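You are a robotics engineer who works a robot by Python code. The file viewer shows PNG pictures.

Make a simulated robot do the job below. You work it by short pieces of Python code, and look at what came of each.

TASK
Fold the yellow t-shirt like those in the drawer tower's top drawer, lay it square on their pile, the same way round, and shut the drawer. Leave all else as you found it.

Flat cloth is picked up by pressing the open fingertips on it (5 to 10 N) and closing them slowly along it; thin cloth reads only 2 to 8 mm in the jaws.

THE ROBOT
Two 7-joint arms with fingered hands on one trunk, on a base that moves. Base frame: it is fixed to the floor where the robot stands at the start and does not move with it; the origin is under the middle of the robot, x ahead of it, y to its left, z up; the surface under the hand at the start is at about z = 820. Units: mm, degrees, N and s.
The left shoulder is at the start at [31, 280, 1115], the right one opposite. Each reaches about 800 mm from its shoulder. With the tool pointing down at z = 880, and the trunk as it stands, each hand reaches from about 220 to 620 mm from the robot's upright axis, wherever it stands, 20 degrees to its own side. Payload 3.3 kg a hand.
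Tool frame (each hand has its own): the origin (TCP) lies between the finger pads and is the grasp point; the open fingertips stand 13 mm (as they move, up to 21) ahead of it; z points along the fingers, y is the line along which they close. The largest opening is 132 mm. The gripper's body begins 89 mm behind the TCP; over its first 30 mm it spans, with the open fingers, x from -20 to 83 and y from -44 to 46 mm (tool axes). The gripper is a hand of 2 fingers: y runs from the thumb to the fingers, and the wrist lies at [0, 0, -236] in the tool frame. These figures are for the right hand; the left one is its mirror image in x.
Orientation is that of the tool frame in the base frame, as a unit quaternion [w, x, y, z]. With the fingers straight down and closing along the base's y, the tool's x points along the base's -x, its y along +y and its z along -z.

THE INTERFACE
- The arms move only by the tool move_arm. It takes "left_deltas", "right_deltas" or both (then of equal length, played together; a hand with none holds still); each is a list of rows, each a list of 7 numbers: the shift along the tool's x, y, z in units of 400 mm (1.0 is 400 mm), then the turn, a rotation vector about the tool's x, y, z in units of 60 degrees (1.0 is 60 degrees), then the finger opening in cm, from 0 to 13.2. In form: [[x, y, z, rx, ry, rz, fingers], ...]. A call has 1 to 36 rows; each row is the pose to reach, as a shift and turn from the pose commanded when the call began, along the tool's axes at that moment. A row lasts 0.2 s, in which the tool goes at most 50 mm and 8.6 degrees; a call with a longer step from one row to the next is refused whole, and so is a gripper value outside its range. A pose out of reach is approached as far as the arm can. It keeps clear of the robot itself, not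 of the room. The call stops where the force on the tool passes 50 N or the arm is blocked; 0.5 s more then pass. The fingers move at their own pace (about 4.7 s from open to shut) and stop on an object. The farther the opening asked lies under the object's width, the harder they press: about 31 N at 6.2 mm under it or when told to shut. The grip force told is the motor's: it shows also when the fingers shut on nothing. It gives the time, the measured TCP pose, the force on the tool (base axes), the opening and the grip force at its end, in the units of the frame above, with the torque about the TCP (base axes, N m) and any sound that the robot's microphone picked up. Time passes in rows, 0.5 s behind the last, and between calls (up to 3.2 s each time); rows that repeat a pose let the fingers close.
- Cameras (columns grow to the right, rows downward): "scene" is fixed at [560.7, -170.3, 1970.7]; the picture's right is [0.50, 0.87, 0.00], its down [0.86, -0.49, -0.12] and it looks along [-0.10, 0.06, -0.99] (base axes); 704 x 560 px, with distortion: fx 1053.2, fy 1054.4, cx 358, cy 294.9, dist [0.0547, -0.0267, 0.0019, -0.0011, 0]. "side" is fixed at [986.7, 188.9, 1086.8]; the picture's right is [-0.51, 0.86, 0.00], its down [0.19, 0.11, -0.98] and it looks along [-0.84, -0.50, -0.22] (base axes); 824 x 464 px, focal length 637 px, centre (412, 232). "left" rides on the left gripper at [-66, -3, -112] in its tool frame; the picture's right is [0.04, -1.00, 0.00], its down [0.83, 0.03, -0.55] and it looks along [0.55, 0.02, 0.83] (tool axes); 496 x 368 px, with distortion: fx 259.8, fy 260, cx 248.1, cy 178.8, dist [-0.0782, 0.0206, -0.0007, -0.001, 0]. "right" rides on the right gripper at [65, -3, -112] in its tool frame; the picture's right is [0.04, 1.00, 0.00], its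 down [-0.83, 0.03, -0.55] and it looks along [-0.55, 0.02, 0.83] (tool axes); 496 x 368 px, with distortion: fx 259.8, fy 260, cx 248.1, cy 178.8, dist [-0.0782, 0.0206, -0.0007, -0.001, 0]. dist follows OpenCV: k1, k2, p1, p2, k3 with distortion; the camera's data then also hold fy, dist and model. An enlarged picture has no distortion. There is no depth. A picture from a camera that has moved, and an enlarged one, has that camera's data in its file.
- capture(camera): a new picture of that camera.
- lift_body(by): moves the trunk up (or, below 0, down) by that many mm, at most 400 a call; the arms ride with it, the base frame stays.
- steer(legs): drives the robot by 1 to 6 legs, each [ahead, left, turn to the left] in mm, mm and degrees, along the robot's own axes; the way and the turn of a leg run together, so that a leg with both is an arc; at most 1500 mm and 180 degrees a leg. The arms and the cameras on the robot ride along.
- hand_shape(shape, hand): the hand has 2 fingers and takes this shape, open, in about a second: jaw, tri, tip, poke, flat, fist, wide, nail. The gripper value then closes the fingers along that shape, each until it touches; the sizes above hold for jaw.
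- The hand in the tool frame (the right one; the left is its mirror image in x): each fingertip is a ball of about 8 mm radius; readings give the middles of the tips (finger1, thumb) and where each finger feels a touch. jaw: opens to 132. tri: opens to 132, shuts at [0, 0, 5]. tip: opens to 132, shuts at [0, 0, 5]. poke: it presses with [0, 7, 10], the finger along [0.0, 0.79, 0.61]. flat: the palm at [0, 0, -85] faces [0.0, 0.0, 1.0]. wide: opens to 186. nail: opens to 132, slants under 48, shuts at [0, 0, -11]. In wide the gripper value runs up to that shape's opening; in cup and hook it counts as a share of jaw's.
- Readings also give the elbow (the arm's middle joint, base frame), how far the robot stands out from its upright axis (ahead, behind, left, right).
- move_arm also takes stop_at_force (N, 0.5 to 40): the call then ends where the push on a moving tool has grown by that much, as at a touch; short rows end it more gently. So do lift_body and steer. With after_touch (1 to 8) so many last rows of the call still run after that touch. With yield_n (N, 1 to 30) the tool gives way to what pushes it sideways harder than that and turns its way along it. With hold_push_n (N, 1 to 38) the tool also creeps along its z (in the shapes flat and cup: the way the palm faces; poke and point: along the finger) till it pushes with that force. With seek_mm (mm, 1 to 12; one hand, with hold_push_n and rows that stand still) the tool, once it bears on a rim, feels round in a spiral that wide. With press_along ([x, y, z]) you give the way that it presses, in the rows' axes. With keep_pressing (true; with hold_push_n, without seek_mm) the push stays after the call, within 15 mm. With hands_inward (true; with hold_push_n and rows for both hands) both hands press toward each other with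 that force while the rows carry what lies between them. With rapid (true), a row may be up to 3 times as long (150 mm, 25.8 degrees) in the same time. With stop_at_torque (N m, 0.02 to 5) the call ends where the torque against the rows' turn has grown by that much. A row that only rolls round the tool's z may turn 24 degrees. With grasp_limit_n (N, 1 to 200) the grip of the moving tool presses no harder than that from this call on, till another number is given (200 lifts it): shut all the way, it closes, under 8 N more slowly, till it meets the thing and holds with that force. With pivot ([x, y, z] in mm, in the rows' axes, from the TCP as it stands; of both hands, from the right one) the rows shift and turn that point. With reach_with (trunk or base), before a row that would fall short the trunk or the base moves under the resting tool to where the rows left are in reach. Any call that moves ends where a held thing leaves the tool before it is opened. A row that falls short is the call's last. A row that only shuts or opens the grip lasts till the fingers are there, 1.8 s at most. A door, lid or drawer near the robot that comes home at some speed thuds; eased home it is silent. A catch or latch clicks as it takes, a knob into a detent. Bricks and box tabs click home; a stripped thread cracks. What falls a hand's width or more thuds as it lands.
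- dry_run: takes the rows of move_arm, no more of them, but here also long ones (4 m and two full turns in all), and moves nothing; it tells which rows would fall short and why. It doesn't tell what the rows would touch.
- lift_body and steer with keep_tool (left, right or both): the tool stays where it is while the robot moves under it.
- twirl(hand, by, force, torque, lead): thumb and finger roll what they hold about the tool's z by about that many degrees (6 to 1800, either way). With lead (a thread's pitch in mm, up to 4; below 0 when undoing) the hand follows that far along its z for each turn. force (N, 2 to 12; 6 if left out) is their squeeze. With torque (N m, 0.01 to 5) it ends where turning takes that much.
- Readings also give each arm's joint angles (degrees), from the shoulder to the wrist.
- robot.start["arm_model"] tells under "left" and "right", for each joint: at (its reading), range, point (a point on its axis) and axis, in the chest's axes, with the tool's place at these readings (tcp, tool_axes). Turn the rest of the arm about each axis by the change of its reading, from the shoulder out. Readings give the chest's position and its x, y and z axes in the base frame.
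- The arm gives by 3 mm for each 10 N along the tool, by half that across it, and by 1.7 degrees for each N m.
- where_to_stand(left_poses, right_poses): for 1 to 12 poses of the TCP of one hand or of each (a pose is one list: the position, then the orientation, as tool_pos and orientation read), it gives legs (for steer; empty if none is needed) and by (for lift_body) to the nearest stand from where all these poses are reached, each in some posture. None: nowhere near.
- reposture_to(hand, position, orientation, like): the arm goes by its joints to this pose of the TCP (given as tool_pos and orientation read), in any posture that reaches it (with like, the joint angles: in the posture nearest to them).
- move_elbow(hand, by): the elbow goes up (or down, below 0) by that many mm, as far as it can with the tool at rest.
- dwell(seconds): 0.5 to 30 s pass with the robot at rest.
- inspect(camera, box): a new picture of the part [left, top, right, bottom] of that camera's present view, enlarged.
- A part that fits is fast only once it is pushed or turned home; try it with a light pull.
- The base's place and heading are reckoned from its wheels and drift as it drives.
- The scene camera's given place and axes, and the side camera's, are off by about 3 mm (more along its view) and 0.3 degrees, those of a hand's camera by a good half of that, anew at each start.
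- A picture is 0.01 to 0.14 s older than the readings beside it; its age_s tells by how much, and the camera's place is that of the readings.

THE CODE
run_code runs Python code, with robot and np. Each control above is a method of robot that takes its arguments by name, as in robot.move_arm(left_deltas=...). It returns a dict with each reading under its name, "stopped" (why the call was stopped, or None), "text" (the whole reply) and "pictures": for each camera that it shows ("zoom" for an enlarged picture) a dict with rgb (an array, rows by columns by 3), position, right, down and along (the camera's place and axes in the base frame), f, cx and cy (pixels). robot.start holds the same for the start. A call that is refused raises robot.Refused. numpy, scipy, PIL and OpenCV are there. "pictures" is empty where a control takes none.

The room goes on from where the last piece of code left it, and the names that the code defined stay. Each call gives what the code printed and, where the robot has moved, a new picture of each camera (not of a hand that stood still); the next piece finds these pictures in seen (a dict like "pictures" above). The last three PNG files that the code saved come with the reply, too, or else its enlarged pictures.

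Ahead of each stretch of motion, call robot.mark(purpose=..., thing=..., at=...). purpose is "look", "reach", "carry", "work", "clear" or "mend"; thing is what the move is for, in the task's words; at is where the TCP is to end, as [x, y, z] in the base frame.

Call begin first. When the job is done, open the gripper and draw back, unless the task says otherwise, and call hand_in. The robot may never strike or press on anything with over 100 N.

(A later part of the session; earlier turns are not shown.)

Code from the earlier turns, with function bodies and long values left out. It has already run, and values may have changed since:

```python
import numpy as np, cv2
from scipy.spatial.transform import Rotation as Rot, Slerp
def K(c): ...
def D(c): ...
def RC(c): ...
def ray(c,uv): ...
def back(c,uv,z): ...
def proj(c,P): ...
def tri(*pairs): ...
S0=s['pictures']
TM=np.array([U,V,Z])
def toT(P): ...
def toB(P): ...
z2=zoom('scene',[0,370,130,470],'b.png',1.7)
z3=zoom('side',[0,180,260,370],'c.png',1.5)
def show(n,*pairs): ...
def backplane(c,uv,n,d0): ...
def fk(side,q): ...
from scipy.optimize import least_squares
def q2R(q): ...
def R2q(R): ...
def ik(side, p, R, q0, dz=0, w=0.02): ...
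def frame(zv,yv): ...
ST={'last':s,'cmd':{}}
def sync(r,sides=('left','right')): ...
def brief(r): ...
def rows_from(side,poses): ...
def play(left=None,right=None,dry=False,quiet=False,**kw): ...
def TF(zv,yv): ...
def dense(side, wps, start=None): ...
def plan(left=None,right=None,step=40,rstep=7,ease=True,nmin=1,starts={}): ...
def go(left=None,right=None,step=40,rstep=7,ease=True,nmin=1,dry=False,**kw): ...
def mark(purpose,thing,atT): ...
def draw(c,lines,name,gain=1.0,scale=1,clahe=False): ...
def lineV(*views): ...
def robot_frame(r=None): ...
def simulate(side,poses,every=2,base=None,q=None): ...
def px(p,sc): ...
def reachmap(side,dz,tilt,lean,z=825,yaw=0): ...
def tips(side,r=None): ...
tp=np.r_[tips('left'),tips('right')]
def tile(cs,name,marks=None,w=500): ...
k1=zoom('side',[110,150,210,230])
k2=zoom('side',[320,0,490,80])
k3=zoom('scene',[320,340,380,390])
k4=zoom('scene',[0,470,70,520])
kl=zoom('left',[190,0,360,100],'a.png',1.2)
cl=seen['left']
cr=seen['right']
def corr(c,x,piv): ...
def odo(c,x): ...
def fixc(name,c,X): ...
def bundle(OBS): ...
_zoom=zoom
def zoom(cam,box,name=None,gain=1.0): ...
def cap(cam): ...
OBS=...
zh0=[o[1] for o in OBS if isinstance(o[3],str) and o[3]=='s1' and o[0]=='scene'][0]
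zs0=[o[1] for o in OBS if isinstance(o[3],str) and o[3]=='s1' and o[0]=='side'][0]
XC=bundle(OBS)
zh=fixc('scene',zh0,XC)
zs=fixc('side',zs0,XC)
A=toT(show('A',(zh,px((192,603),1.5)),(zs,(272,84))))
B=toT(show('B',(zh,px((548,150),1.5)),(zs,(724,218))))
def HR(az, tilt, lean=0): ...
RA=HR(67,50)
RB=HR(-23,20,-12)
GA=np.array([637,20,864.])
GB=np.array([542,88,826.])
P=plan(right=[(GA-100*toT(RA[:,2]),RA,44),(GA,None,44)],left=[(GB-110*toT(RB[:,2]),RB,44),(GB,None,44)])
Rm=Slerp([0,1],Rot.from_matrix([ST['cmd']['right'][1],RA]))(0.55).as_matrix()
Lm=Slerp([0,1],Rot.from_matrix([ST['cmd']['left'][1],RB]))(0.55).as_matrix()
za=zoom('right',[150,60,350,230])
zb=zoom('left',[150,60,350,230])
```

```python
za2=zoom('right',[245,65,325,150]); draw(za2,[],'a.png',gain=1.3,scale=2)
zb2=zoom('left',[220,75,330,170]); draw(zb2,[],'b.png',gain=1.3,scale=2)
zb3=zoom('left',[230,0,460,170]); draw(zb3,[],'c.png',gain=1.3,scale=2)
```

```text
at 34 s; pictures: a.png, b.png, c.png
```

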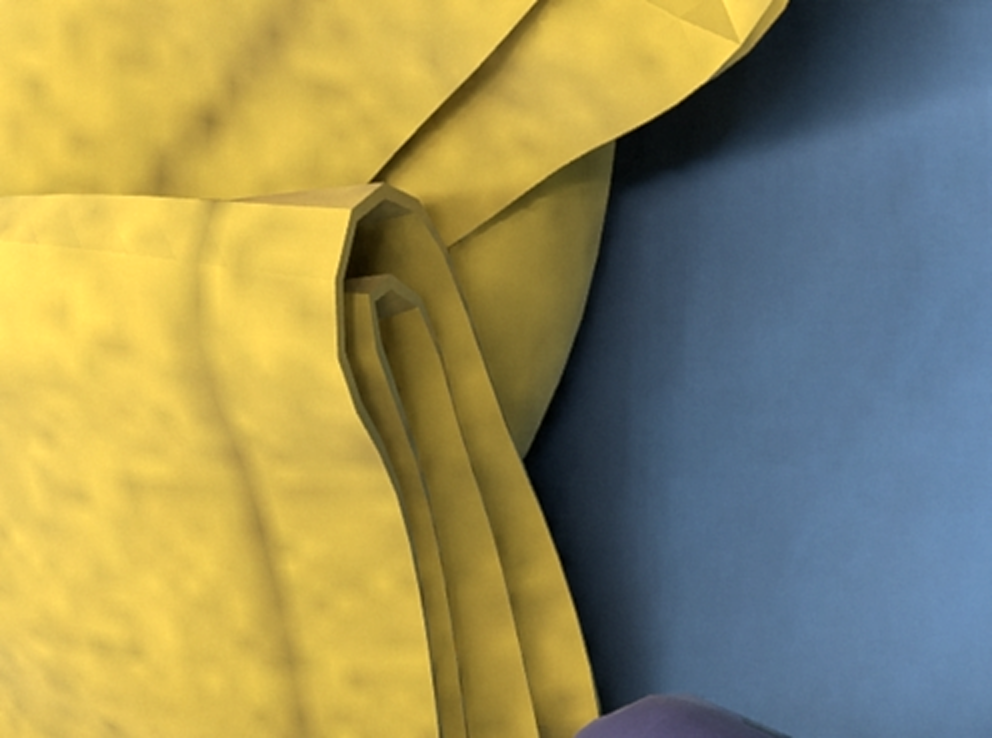

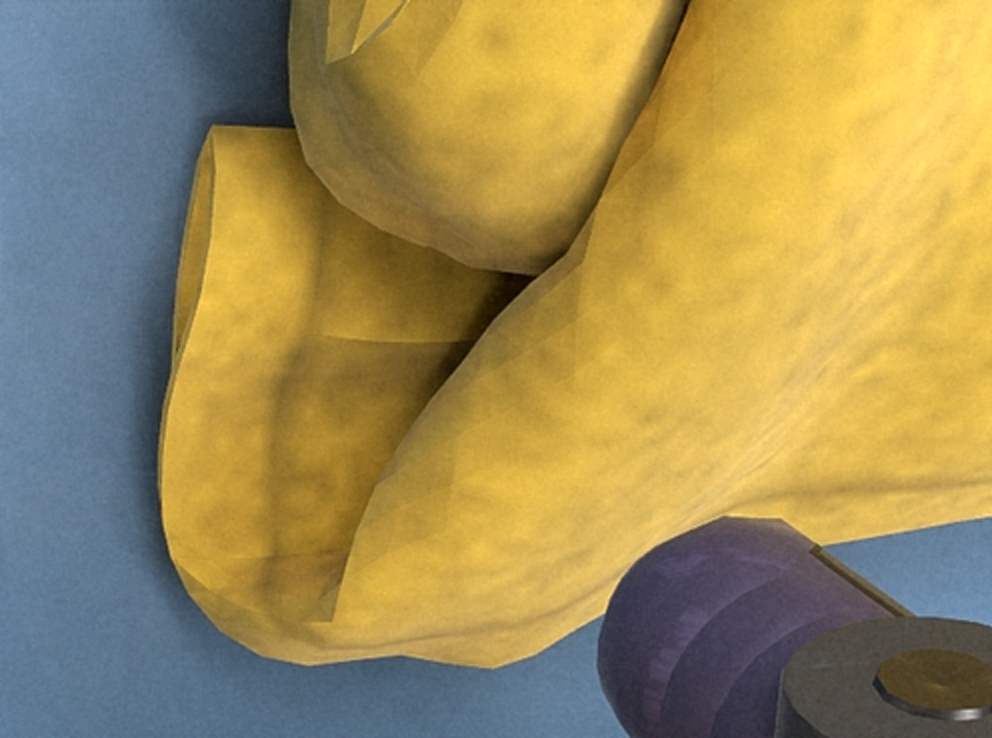

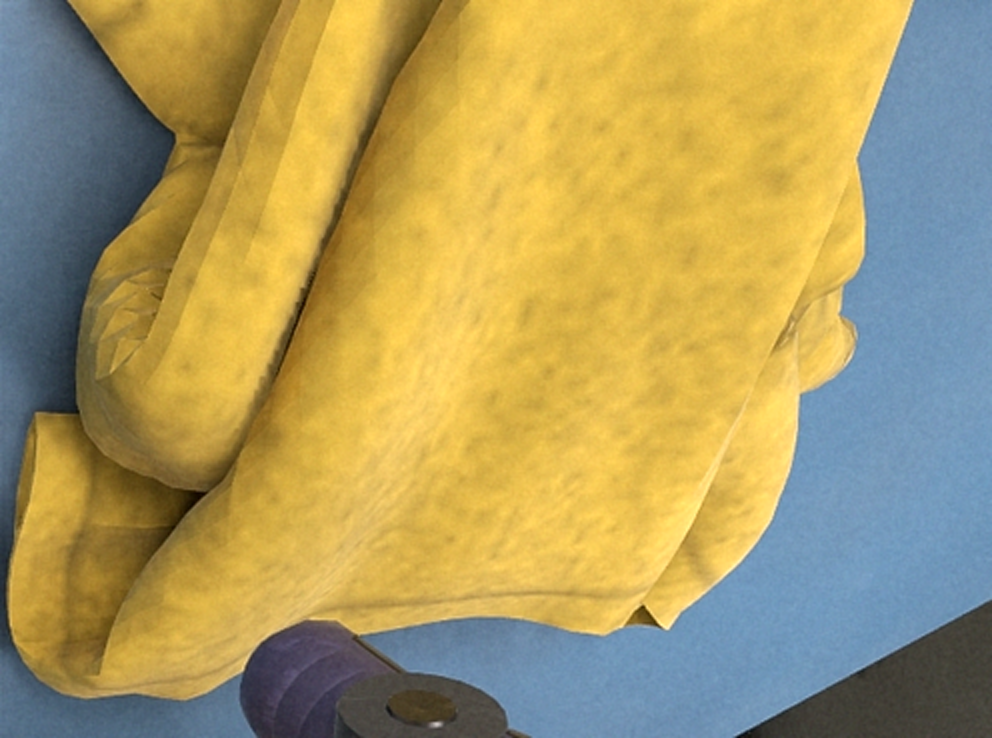

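```python
za3=zoom('right',[250,110,330,230]); draw(za3,[],'a.png',gain=1.3,scale=2)
zh2=zoom('scene',[265,360,365,510]); draw(zh2,[],'b.png',gain=1.3,scale=1.6)
za4=zoom('right',[160,0,340,120]); draw(za4,[],'c.png',gain=1.1,scale=2)
```

```text
at 34 s; pictures: a.png, b.png, c.png
```

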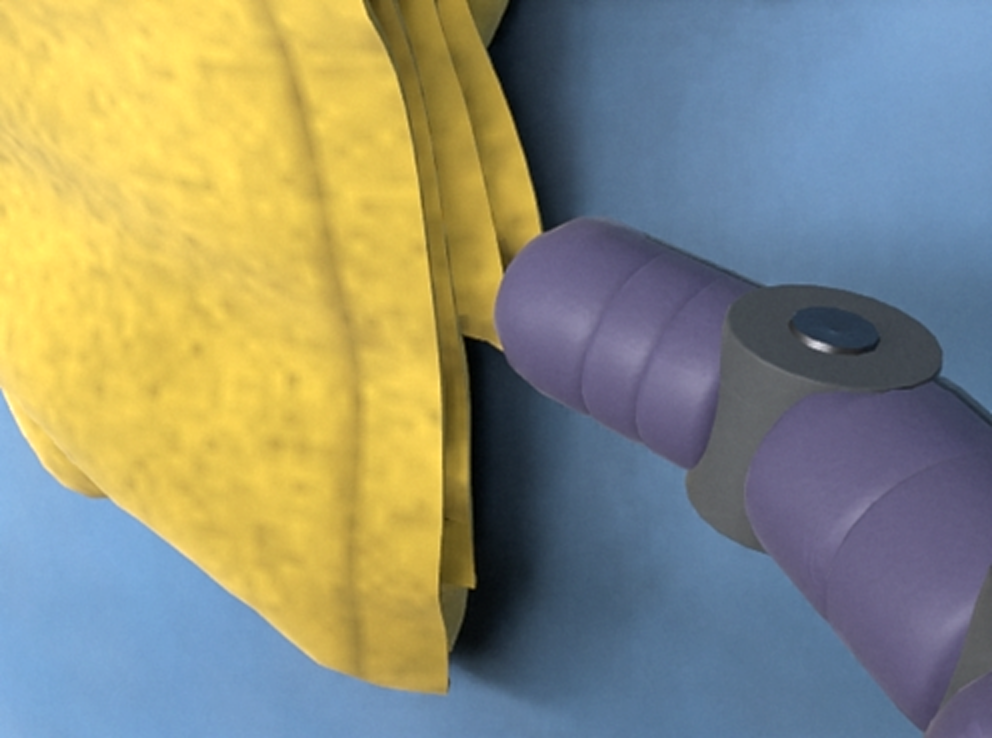

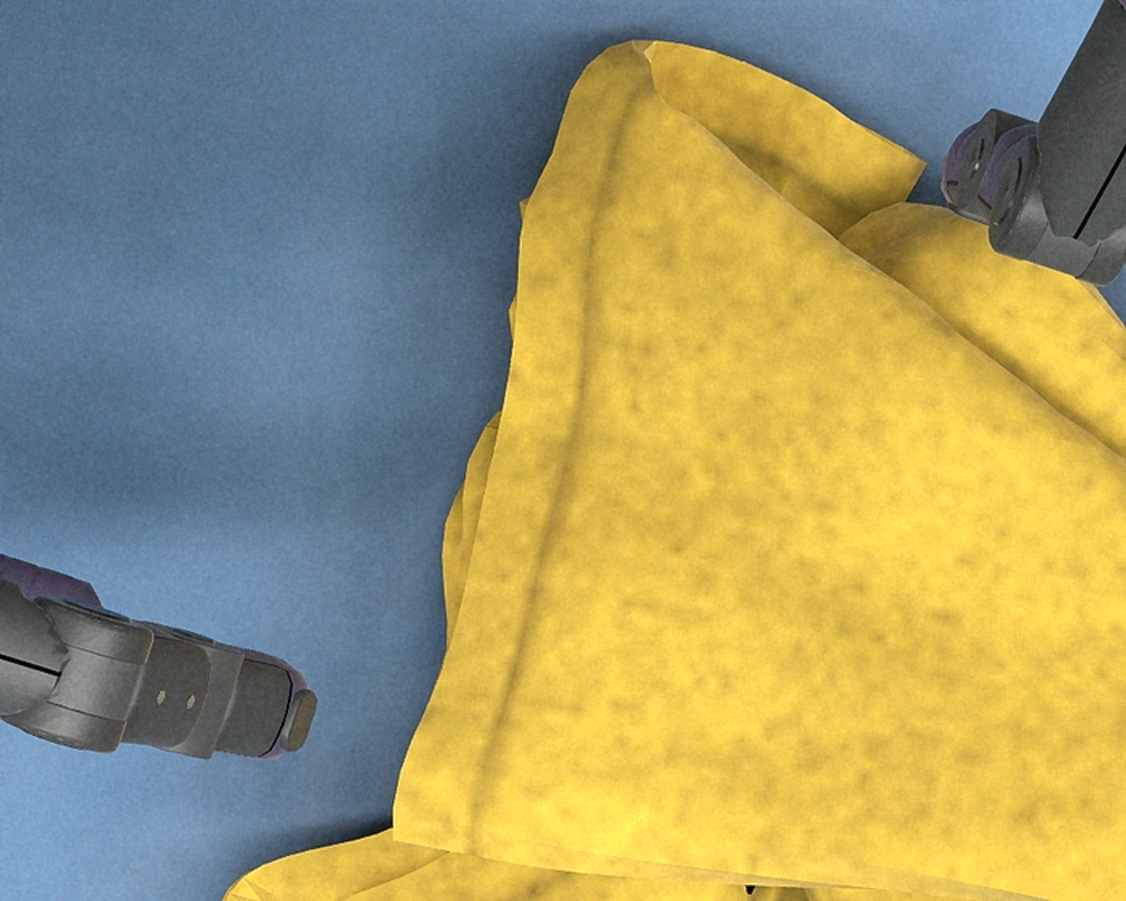

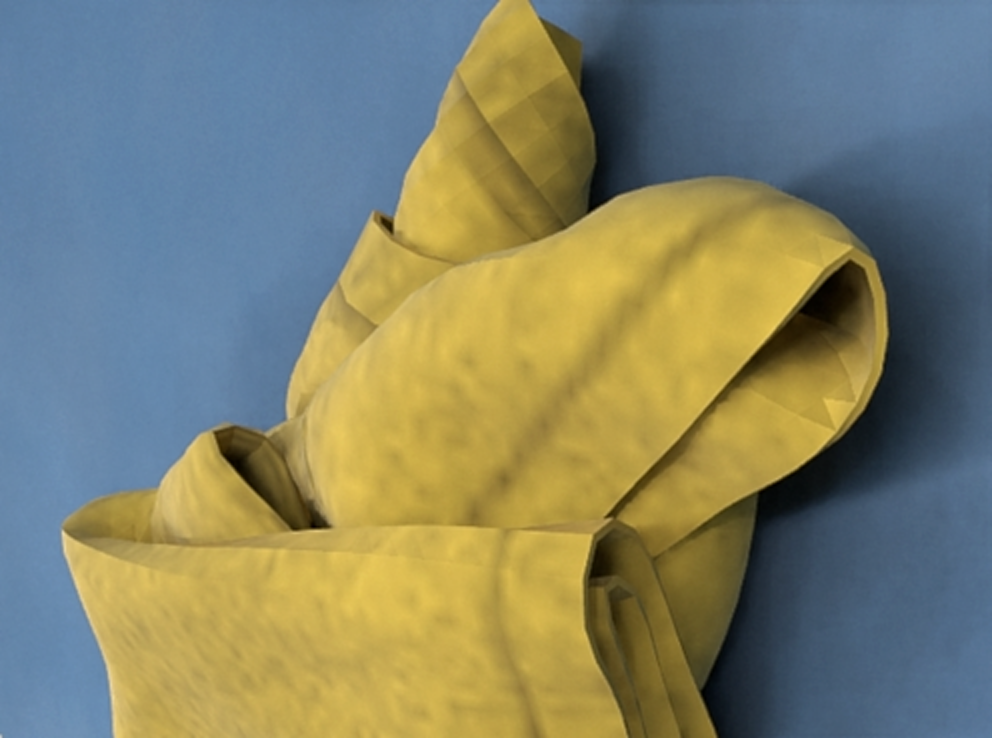

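```python
pB=toT(show('B',(zh2,px((925,162),1.6)),(zb2,px((212,126),2))))
pc=toT(show('cusp',(zh2,px((648,62),1.6)),(zb2,px((332,620),2))))
pl=toT(show('lobe/flap cross',(zh2,px((838,238),1.6)),(zb2,px((540,274),2))))
print('hem',toT(back(zb2,[px(p,2) for p in [(212,126),(205,260),(175,360),(160,480),(296,127),(320,335),(475,340)]],824)))
print('hem scene',toT(back(zh2,[px(p,1.6) for p in [(925,162),(830,102),(740,58),(907,203)]],824)))
print('C',toT(back(zh2,px((497,412),1.6),826)))
n=np.array([np.cos(np.radians(-25)),np.sin(np.radians(-25)),0]); h=np.array([n[1],-n[0],0])
RB2=HR(-25,0,-22)
E=np.array([pB[0],pB[1],0])+20*h
P=plan(left=[(E-10*n+[0,0,845],RB2,34),(E+14*n+[0,0,838],None,34)],step=22)
simulate('left',P['left'],2);play(**P,dry=True)
```

```text
B base [ 532.4 -135.6  820.8] T [540.1 100.7 820.8] [0.3, 0.3]
cusp base [ 496.7 -171.1  847.2] T [522.6  53.5 847.2] [3.7, 3.7]
lobe/flap cross base [ 541.  -157.   850.7] T [556.9  84.9 850.7] [3.9, 3.9]
hem [[539.4 102.6 824. ]
 [532.7  88.8 824. ]
 [524.8  79.2 824. ]
 [516.6  65.2 824. ]
 [547.4  97.6 824. ]
 [540.9  72.4 824. ]
 [557.6  60.6 824. ]]
hem scene [[540.5 100.7 824. ]
 [528.1  84.7 824. ]
 [518.6  69.3 824. ]
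 [547.5  96.8 824. ]]
C [577.7  19.9 826. ]
0 [518. 115. 904.] [ 106.   -1. -108.  111.  -56.  -12.   -0.] 0.0 elb [ 511.  392. 1261.]
2 [520. 100. 865.] [  99.   -1. -111.   97.  -49.   -0.  -14.] 0.0 elb [ 516.  390. 1224.]
4 [524.  85. 843.] [  94.   -6. -113.   81.  -47.   15.  -24.] 0.0 elb [ 513.  371. 1202.]
6 [544.  77. 838.] [  94.   -9. -115.   72.  -47.   19.  -27.] 0.0 elb [ 509.  355. 1198.]
every row is in reach
left fingertips at the last pose, as now bent (base frame): [[506.0, -137.0, 834.0], [544.0, -182.0, 834.0]]
at 34 s; pictures: scene, side
```

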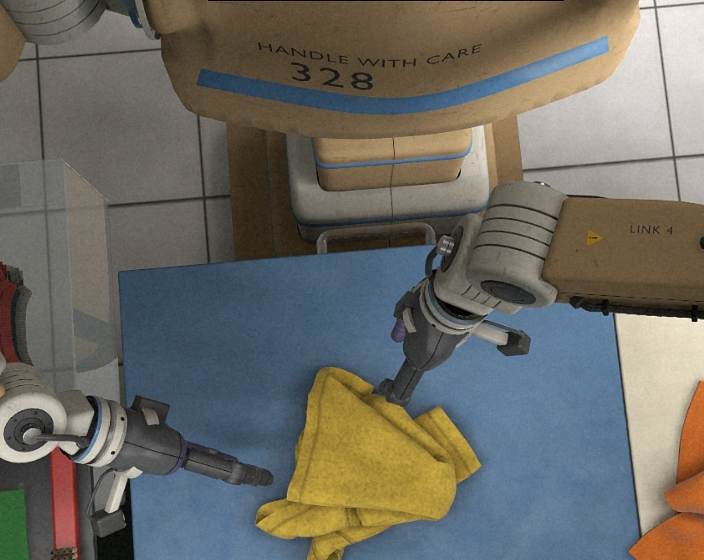

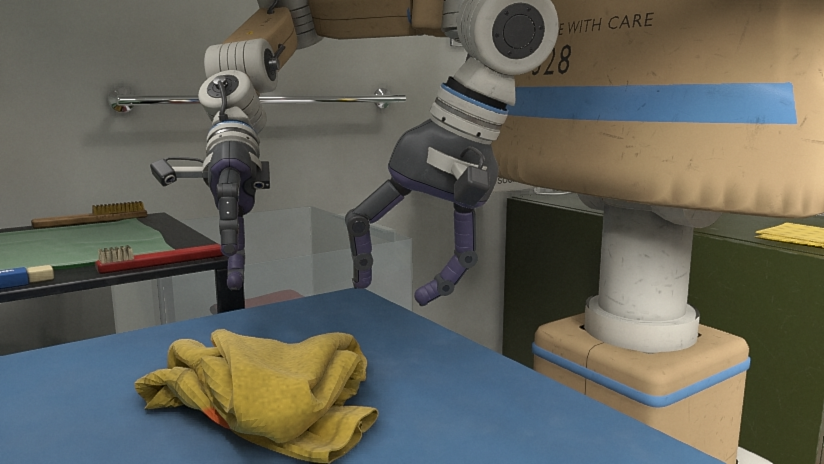

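```python
n=np.array([np.cos(np.radians(-32)),np.sin(np.radians(-32)),0]); h=np.array([n[1],-n[0],0])
RB2=HR(-32,0,-22)
E=np.array([pB[0],pB[1],0])+16*h
mark('reach','yellow t-shirt',E+12*n+[0,0,831])
r=go(left=[(E-14*n+[0,0,850],RB2,34),(E-4*n+[0,0,840],None,34),(E+12*n+[0,0,838],None,34)],step=22)
r=go(left=[(E+12*n+[0,0,822],None,34)],step=3,ease=False,stop_at_force=4)
print(r['text'])
zb=zoom('left',[150,90,350,240]); draw(zb,[],'b.png',gain=1.2,scale=2)
```

```text
t 36.2 stopped None base [232.3, 56.0, -25.6] chest [240.8, 52.3, 1206.5]
  left T [541.1  82.1 838.8] z [-0.2, -0.32, -0.93] y [-0.85, 0.53, 0.0] F(T) [0.  0.4 0.2] open 33.6 grip 0.1 q [93, -10, -116, 68, -47, 25, -36] elb [ 497.  350. 1201.]
  right T [611.2 -39.4 918.2] z [0.3, 0.71, -0.64] y [-0.25, -0.59, -0.77] F(T) [-0.4  0.1 -0.1] open 44.1 grip 0.1 q [96, 60, -120, 111, -17, 9, -107] elb [ 374. -370. 1208.]
   left joints allow a turn about the tool's z of [100.0, -240.0]
left off by 13.4
t 37.4 stopped stopped in row 4 (left hand): the force on the tool changed by as much as was asked; the commanded pose now lies on the row's line, as far along as the tool got base [232.3, 55.9, -25.6] chest [240.8, 52.3, 1206.5]
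  left T [542.5  81.4 835.4] z [-0.2, -0.32, -0.93] y [-0.85, 0.53, -0.0] F(T) [0.3 0.  0.6] open 34.8 grip 0.1 q [92, -11, -117, 67, -47, 25, -36] elb [ 496.  349. 1198.]
  right T [611.3 -39.5 918.1] z [0.3, 0.71, -0.64] y [-0.25, -0.59, -0.77] F(T) [ 0.1  0.  -0.1] open 44.1 grip 0.0 q [96, 60, -120, 111, -17, 9, -107] elb [ 375. -370. 1208.]
   left joints allow a turn about the tool's z of [110.0, -240.0]
   stopped in row 4 (left hand) the force on the tool changed by as much as was asked; the commanded pose now lies on the row's line, as far along as the tool got
time_s: 37.4
left_tool_pos: [526.5, -154.1, 835.4]
left_orientation: [-0.184, -0.28, 0.941, -0.055]
left_ft_force: [0.3, -0.1, 0.6]
left_moment: [0.03, 0.05, -0.04]
left_opening: 34.8
left_grip_force: 0.1
left_shape: jaw
left_fingertips: [[-0.8, 25.0, 5.1], [-0.8, -25.8, 5.1]]
left_joint angles: [92.1, -10.7, -116.7, 66.7, -47.2, 24.8, -36.1]
left_elbow: [597.0, 108.0, 1198.0]
right_tool_pos: [538.1, -292.7, 918.1]
right_orientation: [-0.387, 0.827, -0.369, 0.172]
right_ft_force: [0.1, 0.0, -0.1]
right_moment: [0.02, -0.01, 0.01]
right_opening: 44.1
right_grip_force: 0.0
right_shape: jaw
right_fingertips: [[0.3, 29.9, 5.6], [0.0, -30.3, 5.0]]
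right_joint angles: [96.4, 59.5, -120.5, 111.3, -17.0, 9.1, -107.0]
right_elbow: [185.0, -493.0, 1208.0]
left joints allow a turn about the tool's z of: [110.0, -240.0]
trunk travel left (down, up): [-488.0, 273.0]
robot x, y, heading: [232.3, 55.9, -25.6]
stands out: [480.0, 300.0, 340.0, 590.0]
chest position: [240.8, 52.3, 1206.5]
chest axes: [[0.9018, -0.4315, -0.0264], [0.4316, 0.902, 0.0019], [0.0229, -0.0131, 0.9997]]
stopped in row 4 (left hand): the force on the tool changed by as much as was asked; the commanded pose now lies on the row's line, as far along as the tool got
at 37 s; pictures: scene, left, side, b.png
```

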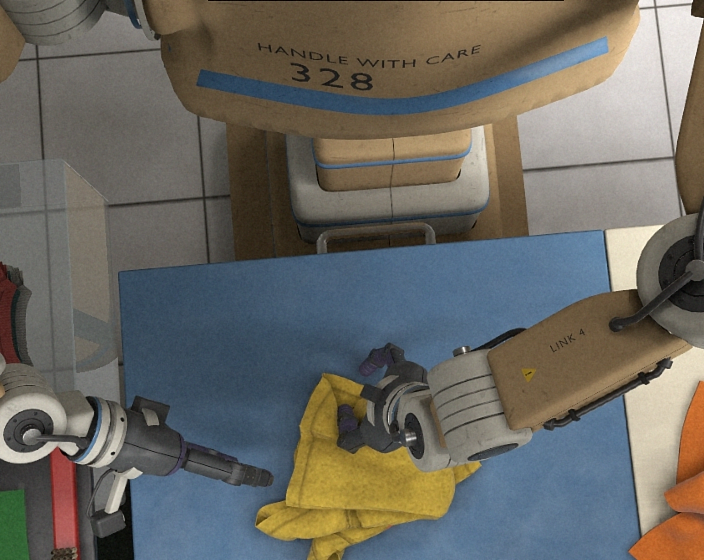

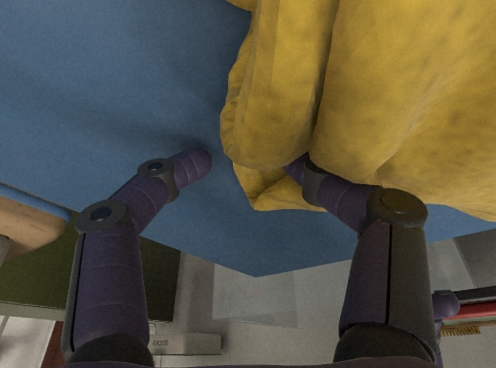

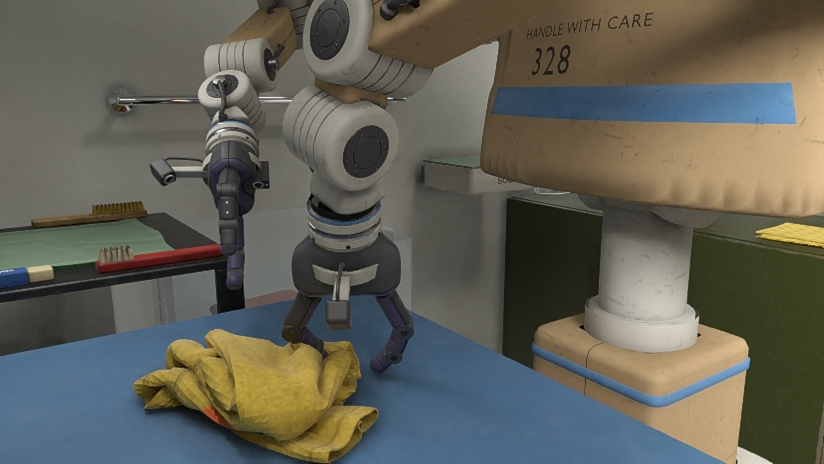

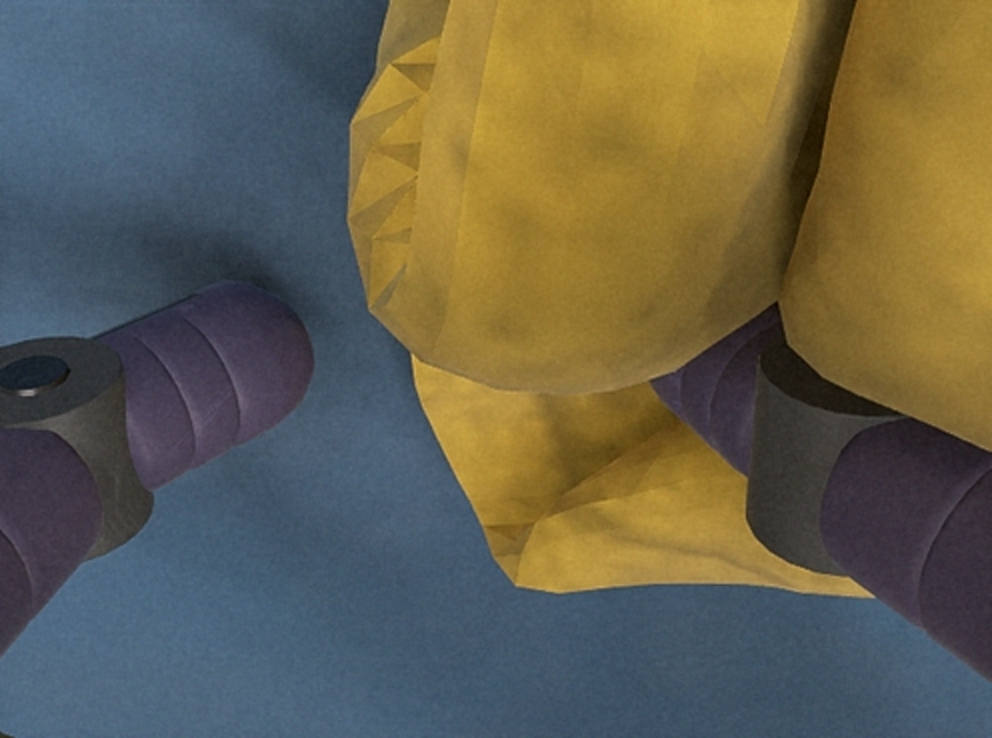

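```python
def pinch(sides,push=6,lim=200,step=4):
    a={}; n=0
    gs={sd:list(np.arange(ST['cmd'][sd][2],12,-step)) for sd in sides}; n=max(len(g) for g in gs.values())
    for sd in sides:
        p,R,g=ST['cmd'][sd]; seq=[g]*(2+n-len(gs[sd]))+gs[sd]+[0,0]
        a[sd]=[(p,R,x) for x in seq]
    R=ST['cmd'][sides[0]][1]
    r=play(**a,hold_push_n=push,press_along=[float(x) for x in R.T@np.array([0,0,-1.])],grasp_limit_n=lim)
    for sd in sides: ST['cmd'][sd][2]=0
    return r
mark('work','yellow t-shirt',E+12*n+[0,0,832])
r=pinch(['left'])
print(r['text'])
zb=zoom('left',[150,90,350,240]); draw(zb,[],'b.png',gain=1.2,scale=2)
```

```text
t 41.4 stopped None base [232.3, 56.0, -25.6] chest [240.6, 52.6, 1206.6]
  left T [542.8  81.5 832.6] z [-0.2, -0.32, -0.93] y [-0.85, 0.53, -0.0] F(T) [0.7 0.6 6.5] open 11.0 grip 31.0 q [92, -11, -117, 66, -47, 25, -36] elb [ 495.  348. 1196.]
  right T [611.2 -39.4 918.2] z [0.3, 0.71, -0.64] y [-0.25, -0.59, -0.77] F(T) [-0.2 -0.1 -0.1] open 44.1 grip 0.0 q [96, 60, -120, 111, -17, 9, -107] elb [ 375. -370. 1208.]
   left_mean force [0.31, 0.2, 5.44]
   left_touch [None, [-5.2, -10.3, 11.8]]
   right_mean force [-0.05, -0.01, -0.08]
   left joints allow a turn about the tool's z of [100.0, -240.0]
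time_s: 41.4
left_tool_pos: [526.8, -154.2, 832.6]
left_orientation: [-0.183, -0.279, 0.941, -0.056]
left_ft_force: [0.9, 0.2, 6.5]
left_mean force: [0.31, 0.2, 5.44]
left_moment: [-0.05, -0.04, 0.01]
left_opening: 11.0
left_grip_force: 31.0
left_shape: jaw
left_fingertips: [[-0.3, 6.4, 1.7], [0.0, -9.1, 2.6]]
left_touch: [-, [-5.2, -10.3, 11.8]]
left_joint angles: [91.7, -10.7, -116.9, 66.4, -47.0, 24.6, -36.4]
left_elbow: [596.0, 108.0, 1196.0]
right_tool_pos: [538.1, -292.6, 918.2]
right_orientation: [-0.387, 0.827, -0.369, 0.172]
right_ft_force: [-0.2, 0.0, -0.1]
right_mean force: [-0.05, -0.01, -0.08]
right_moment: [0.0, -0.04, -0.03]
right_opening: 44.1
right_grip_force: 0.0
right_shape: jaw
right_fingertips: [[0.3, 29.9, 5.6], [0.0, -30.3, 5.0]]
right_joint angles: [96.4, 59.5, -120.5, 111.2, -17.0, 9.2, -107.0]
right_elbow: [185.0, -493.0, 1208.0]
left joints allow a turn about the tool's z of: [100.0, -240.0]
trunk travel left (down, up): [-488.0, 273.0]
robot x, y, heading: [232.3, 56.0, -25.6]
stands out: [480.0, 300.0, 340.0, 590.0]
chest position: [240.6, 52.6, 1206.6]
chest axes: [[0.9018, -0.4315, -0.0261], [0.4316, 0.902, 0.0018], [0.0228, -0.0129, 0.9997]]
at 41 s; pictures: scene, left, side, b.png
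```

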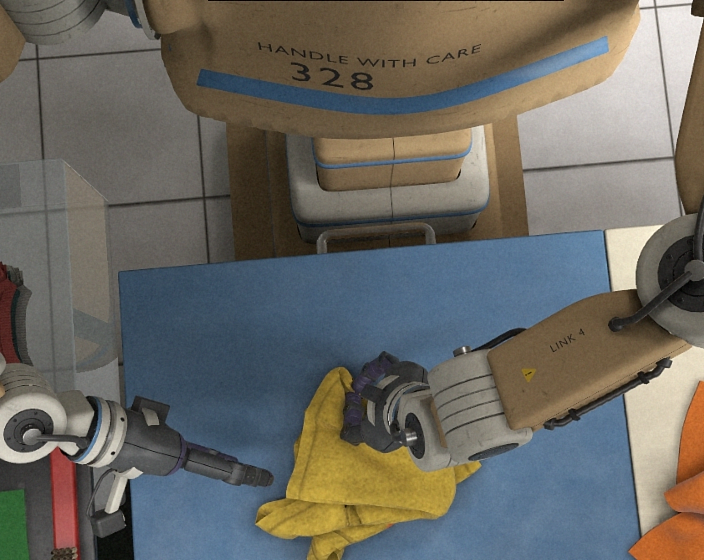

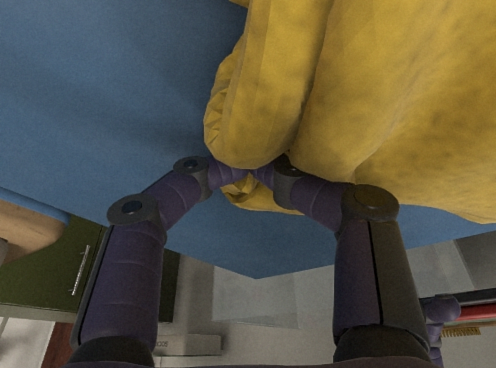

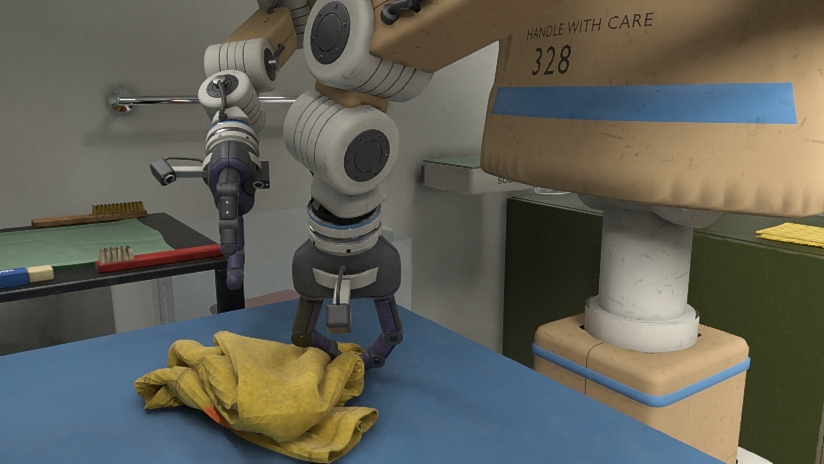

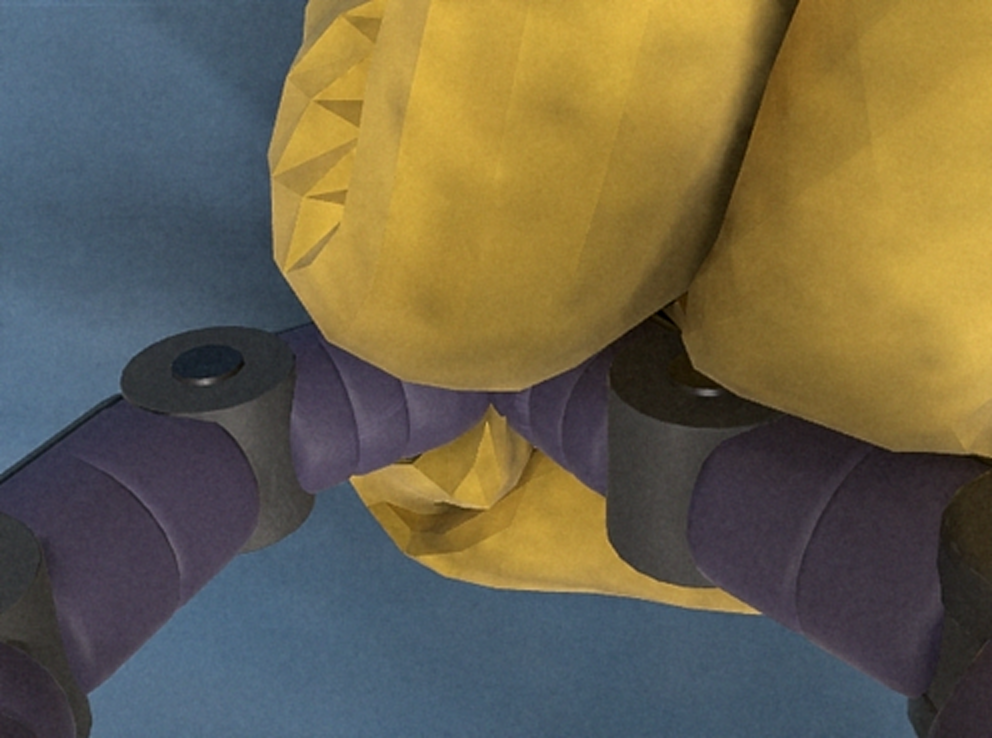

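```python
mark('work','yellow t-shirt',[530,190,1060])
RL=HR(-10,10,-20)
r=go(left=[([522,88,860],None,0),([510,130,950],None,0),([530,190,1060],RL,0)],step=25)
```

```text
t 45.0 stopped None base [232.3, 56.0, -25.6] chest [240.8, 53.3, 1206.7]
  left T [ 528.8  190.5 1058.3] z [0.11, -0.36, -0.93] y [-0.98, 0.11, -0.16] F(T) [ 0.1 -0.  -0.3] open 7.2 grip 13.8 q [120, 21, -92, 117, -64, 16, 7] elb [ 464.  506. 1341.]
  right T [611.2 -39.4 918.2] z [0.3, 0.71, -0.64] y [-0.25, -0.59, -0.77] F(T) [0. 0. 0.] open 44.1 grip 0.2 q [96, 60, -120, 111, -17, 9, -107] elb [ 374. -370. 1208.]
   left joints allow a turn about the tool's z of [180.0, -170.0]
at 45 s; pictures: scene, left, side
```

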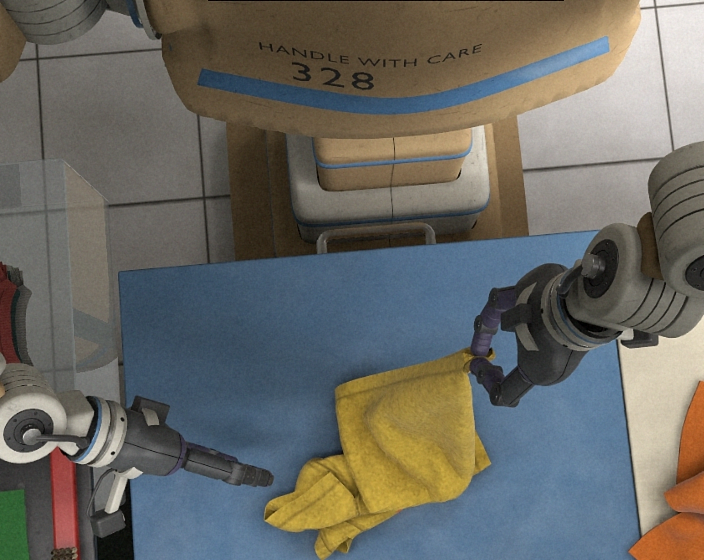

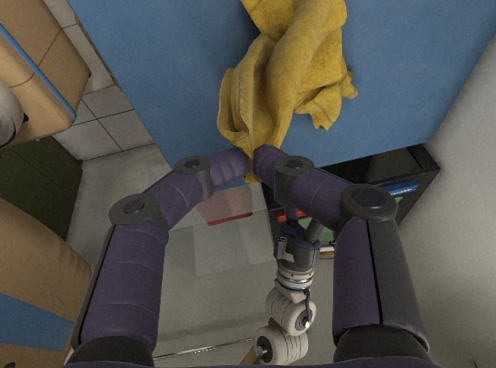

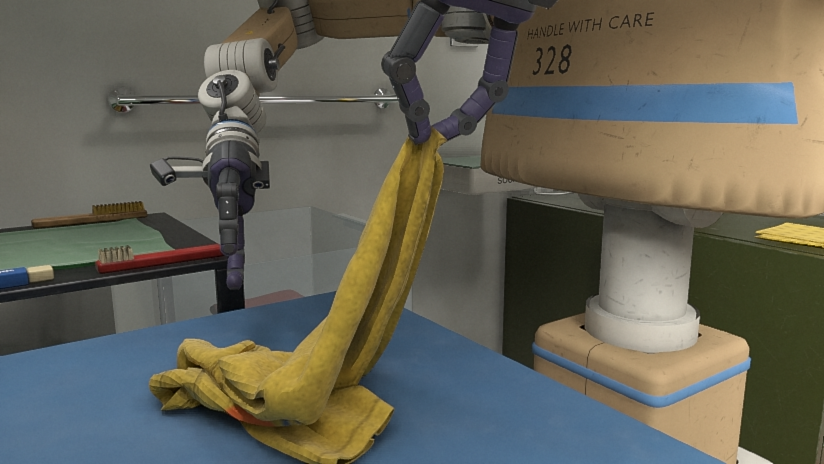

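```python
c=cap('right'); draw(c,[],'a.png',scale=2)
zc=zoom('scene',[300,330,510,520]); draw(zc,[],'b.png',gain=1.2,scale=1.4)
zs=zoom('side',[260,110,480,440]); draw(zs,[],'c.png',gain=1.2,scale=1.4)
```

```text
at 45 s; pictures: a.png, b.png, c.png
```

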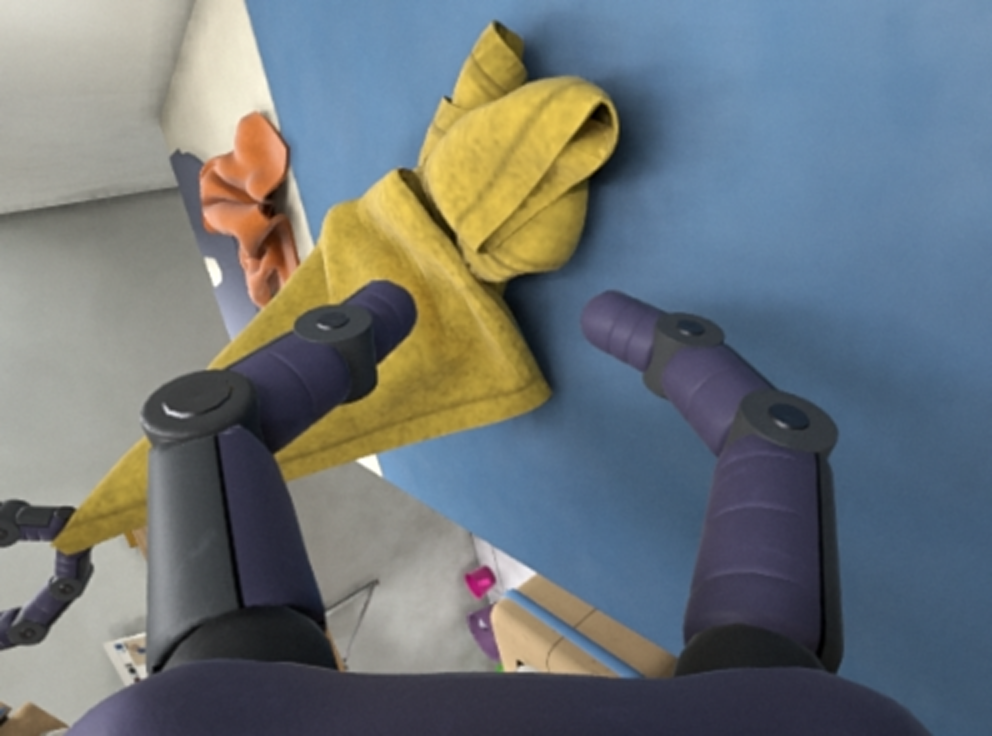

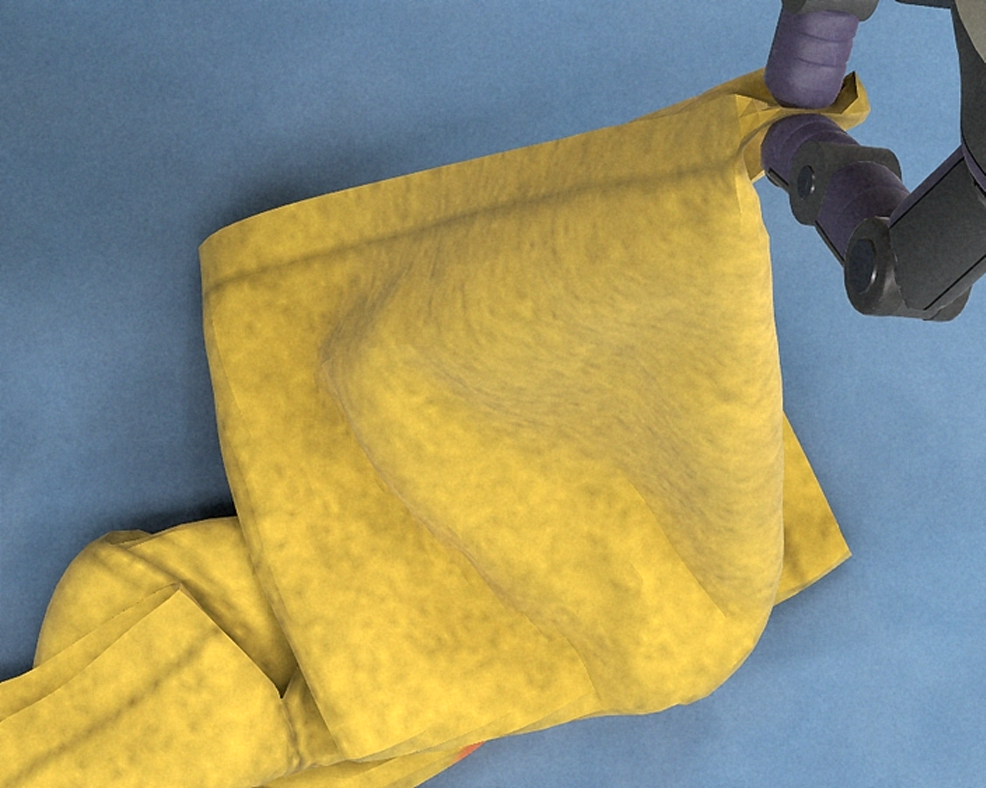

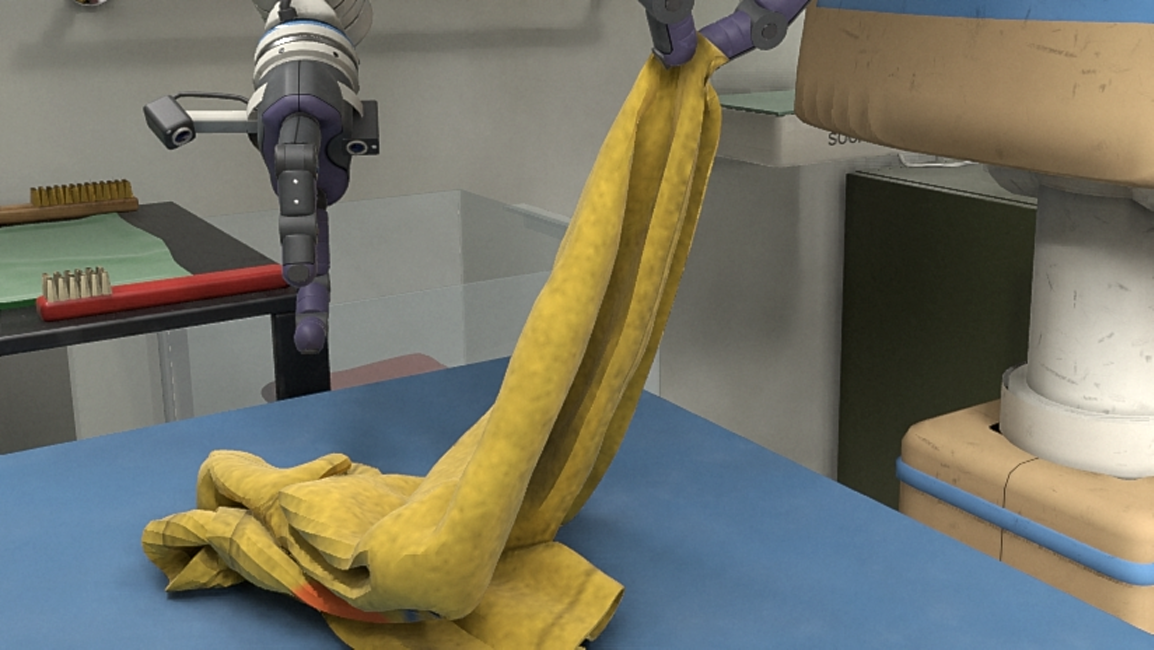

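```python
za=zoom('right',[225,135,305,225]); draw(za,[],'a.png',gain=1.3,scale=2)
zb=zoom('left',[205,70,305,170]); draw(zb,[],'b.png',gain=1.5,scale=2)
pC=toT(show('C',(zc,px((200,248),1.4)),(c,px((551,395),2))))
print(np.linalg.norm(pC-toT(ST['last']['left_tool_pos'])))
print(proj(zb,toB(pC))*2, proj(zs,toB(pC))*1.4)
```

```text
C base [ 514.5 -175.   824.6] T [540.4  57.4 824.6] [1.2, 1.2]
269.139818475631
[395. 200.] [522.6 496.4]
at 45 s; pictures: a.png, b.png
```

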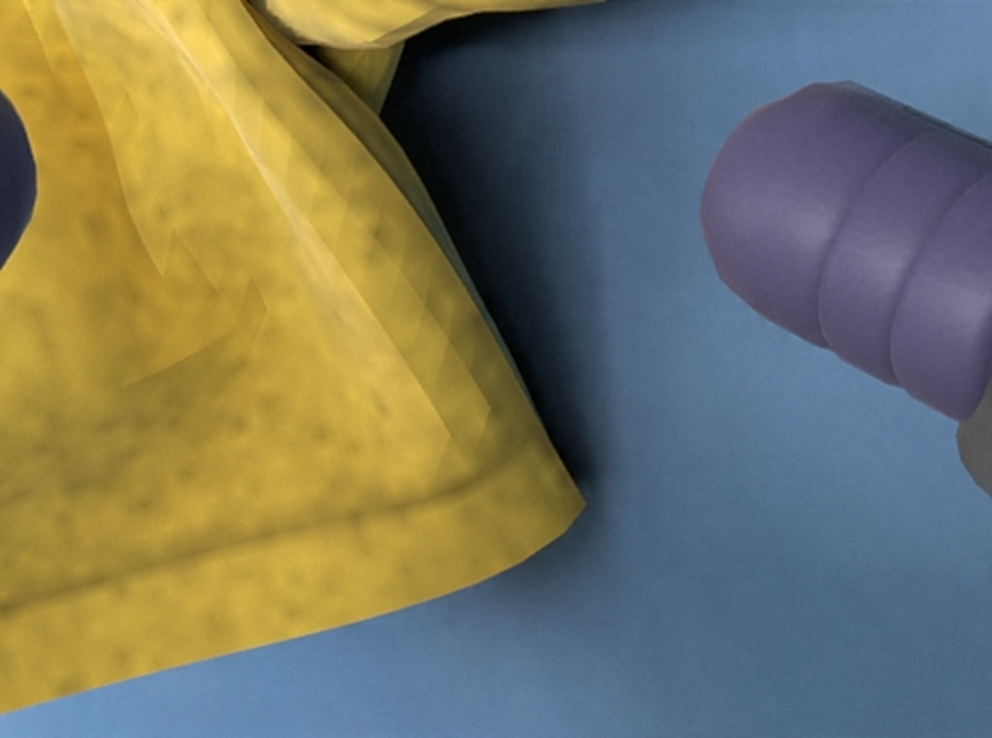

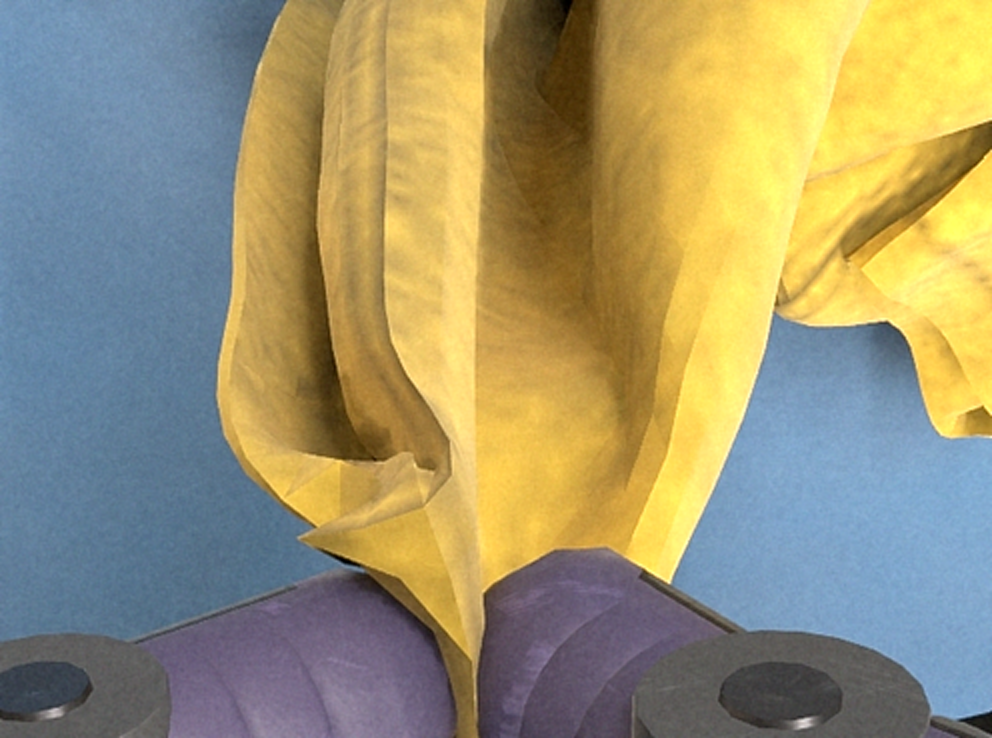

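```python
mark('work','yellow t-shirt',[535,190,1165])
RL=HR(-5,20,-20)
r=go(left=[([535,190,1165],RL,0)],step=25)
c=cap('right'); draw(c,[],'a.png',scale=2)
zc=zoom('scene',[300,330,510,520]); draw(zc,[],'b.png',gain=1.2,scale=1.4)
```

```text
t 46.5 stopped None base [232.3, 56.0, -25.6] chest [240.5, 53.4, 1206.5]
  left T [ 534.2  190.3 1162.9] z [0.31, -0.35, -0.88] y [-0.95, -0.04, -0.32] F(T) [ 0.2 -0.  -0.6] open 7.2 grip 13.8 q [135, 20, -85, 116, -70, 22, 18] elb [ 420.  503. 1404.]
  right T [611.2 -39.4 918.2] z [0.3, 0.71, -0.64] y [-0.25, -0.59, -0.77] F(T) [-0.1 -0.3  0.2] open 44.1 grip 0.1 q [96, 60, -120, 111, -17, 9, -107] elb [ 375. -370. 1208.]
   left joints allow a turn about the tool's z of [190.0, -150.0]
at 47 s; pictures: scene, left, side, a.png, b.png
```

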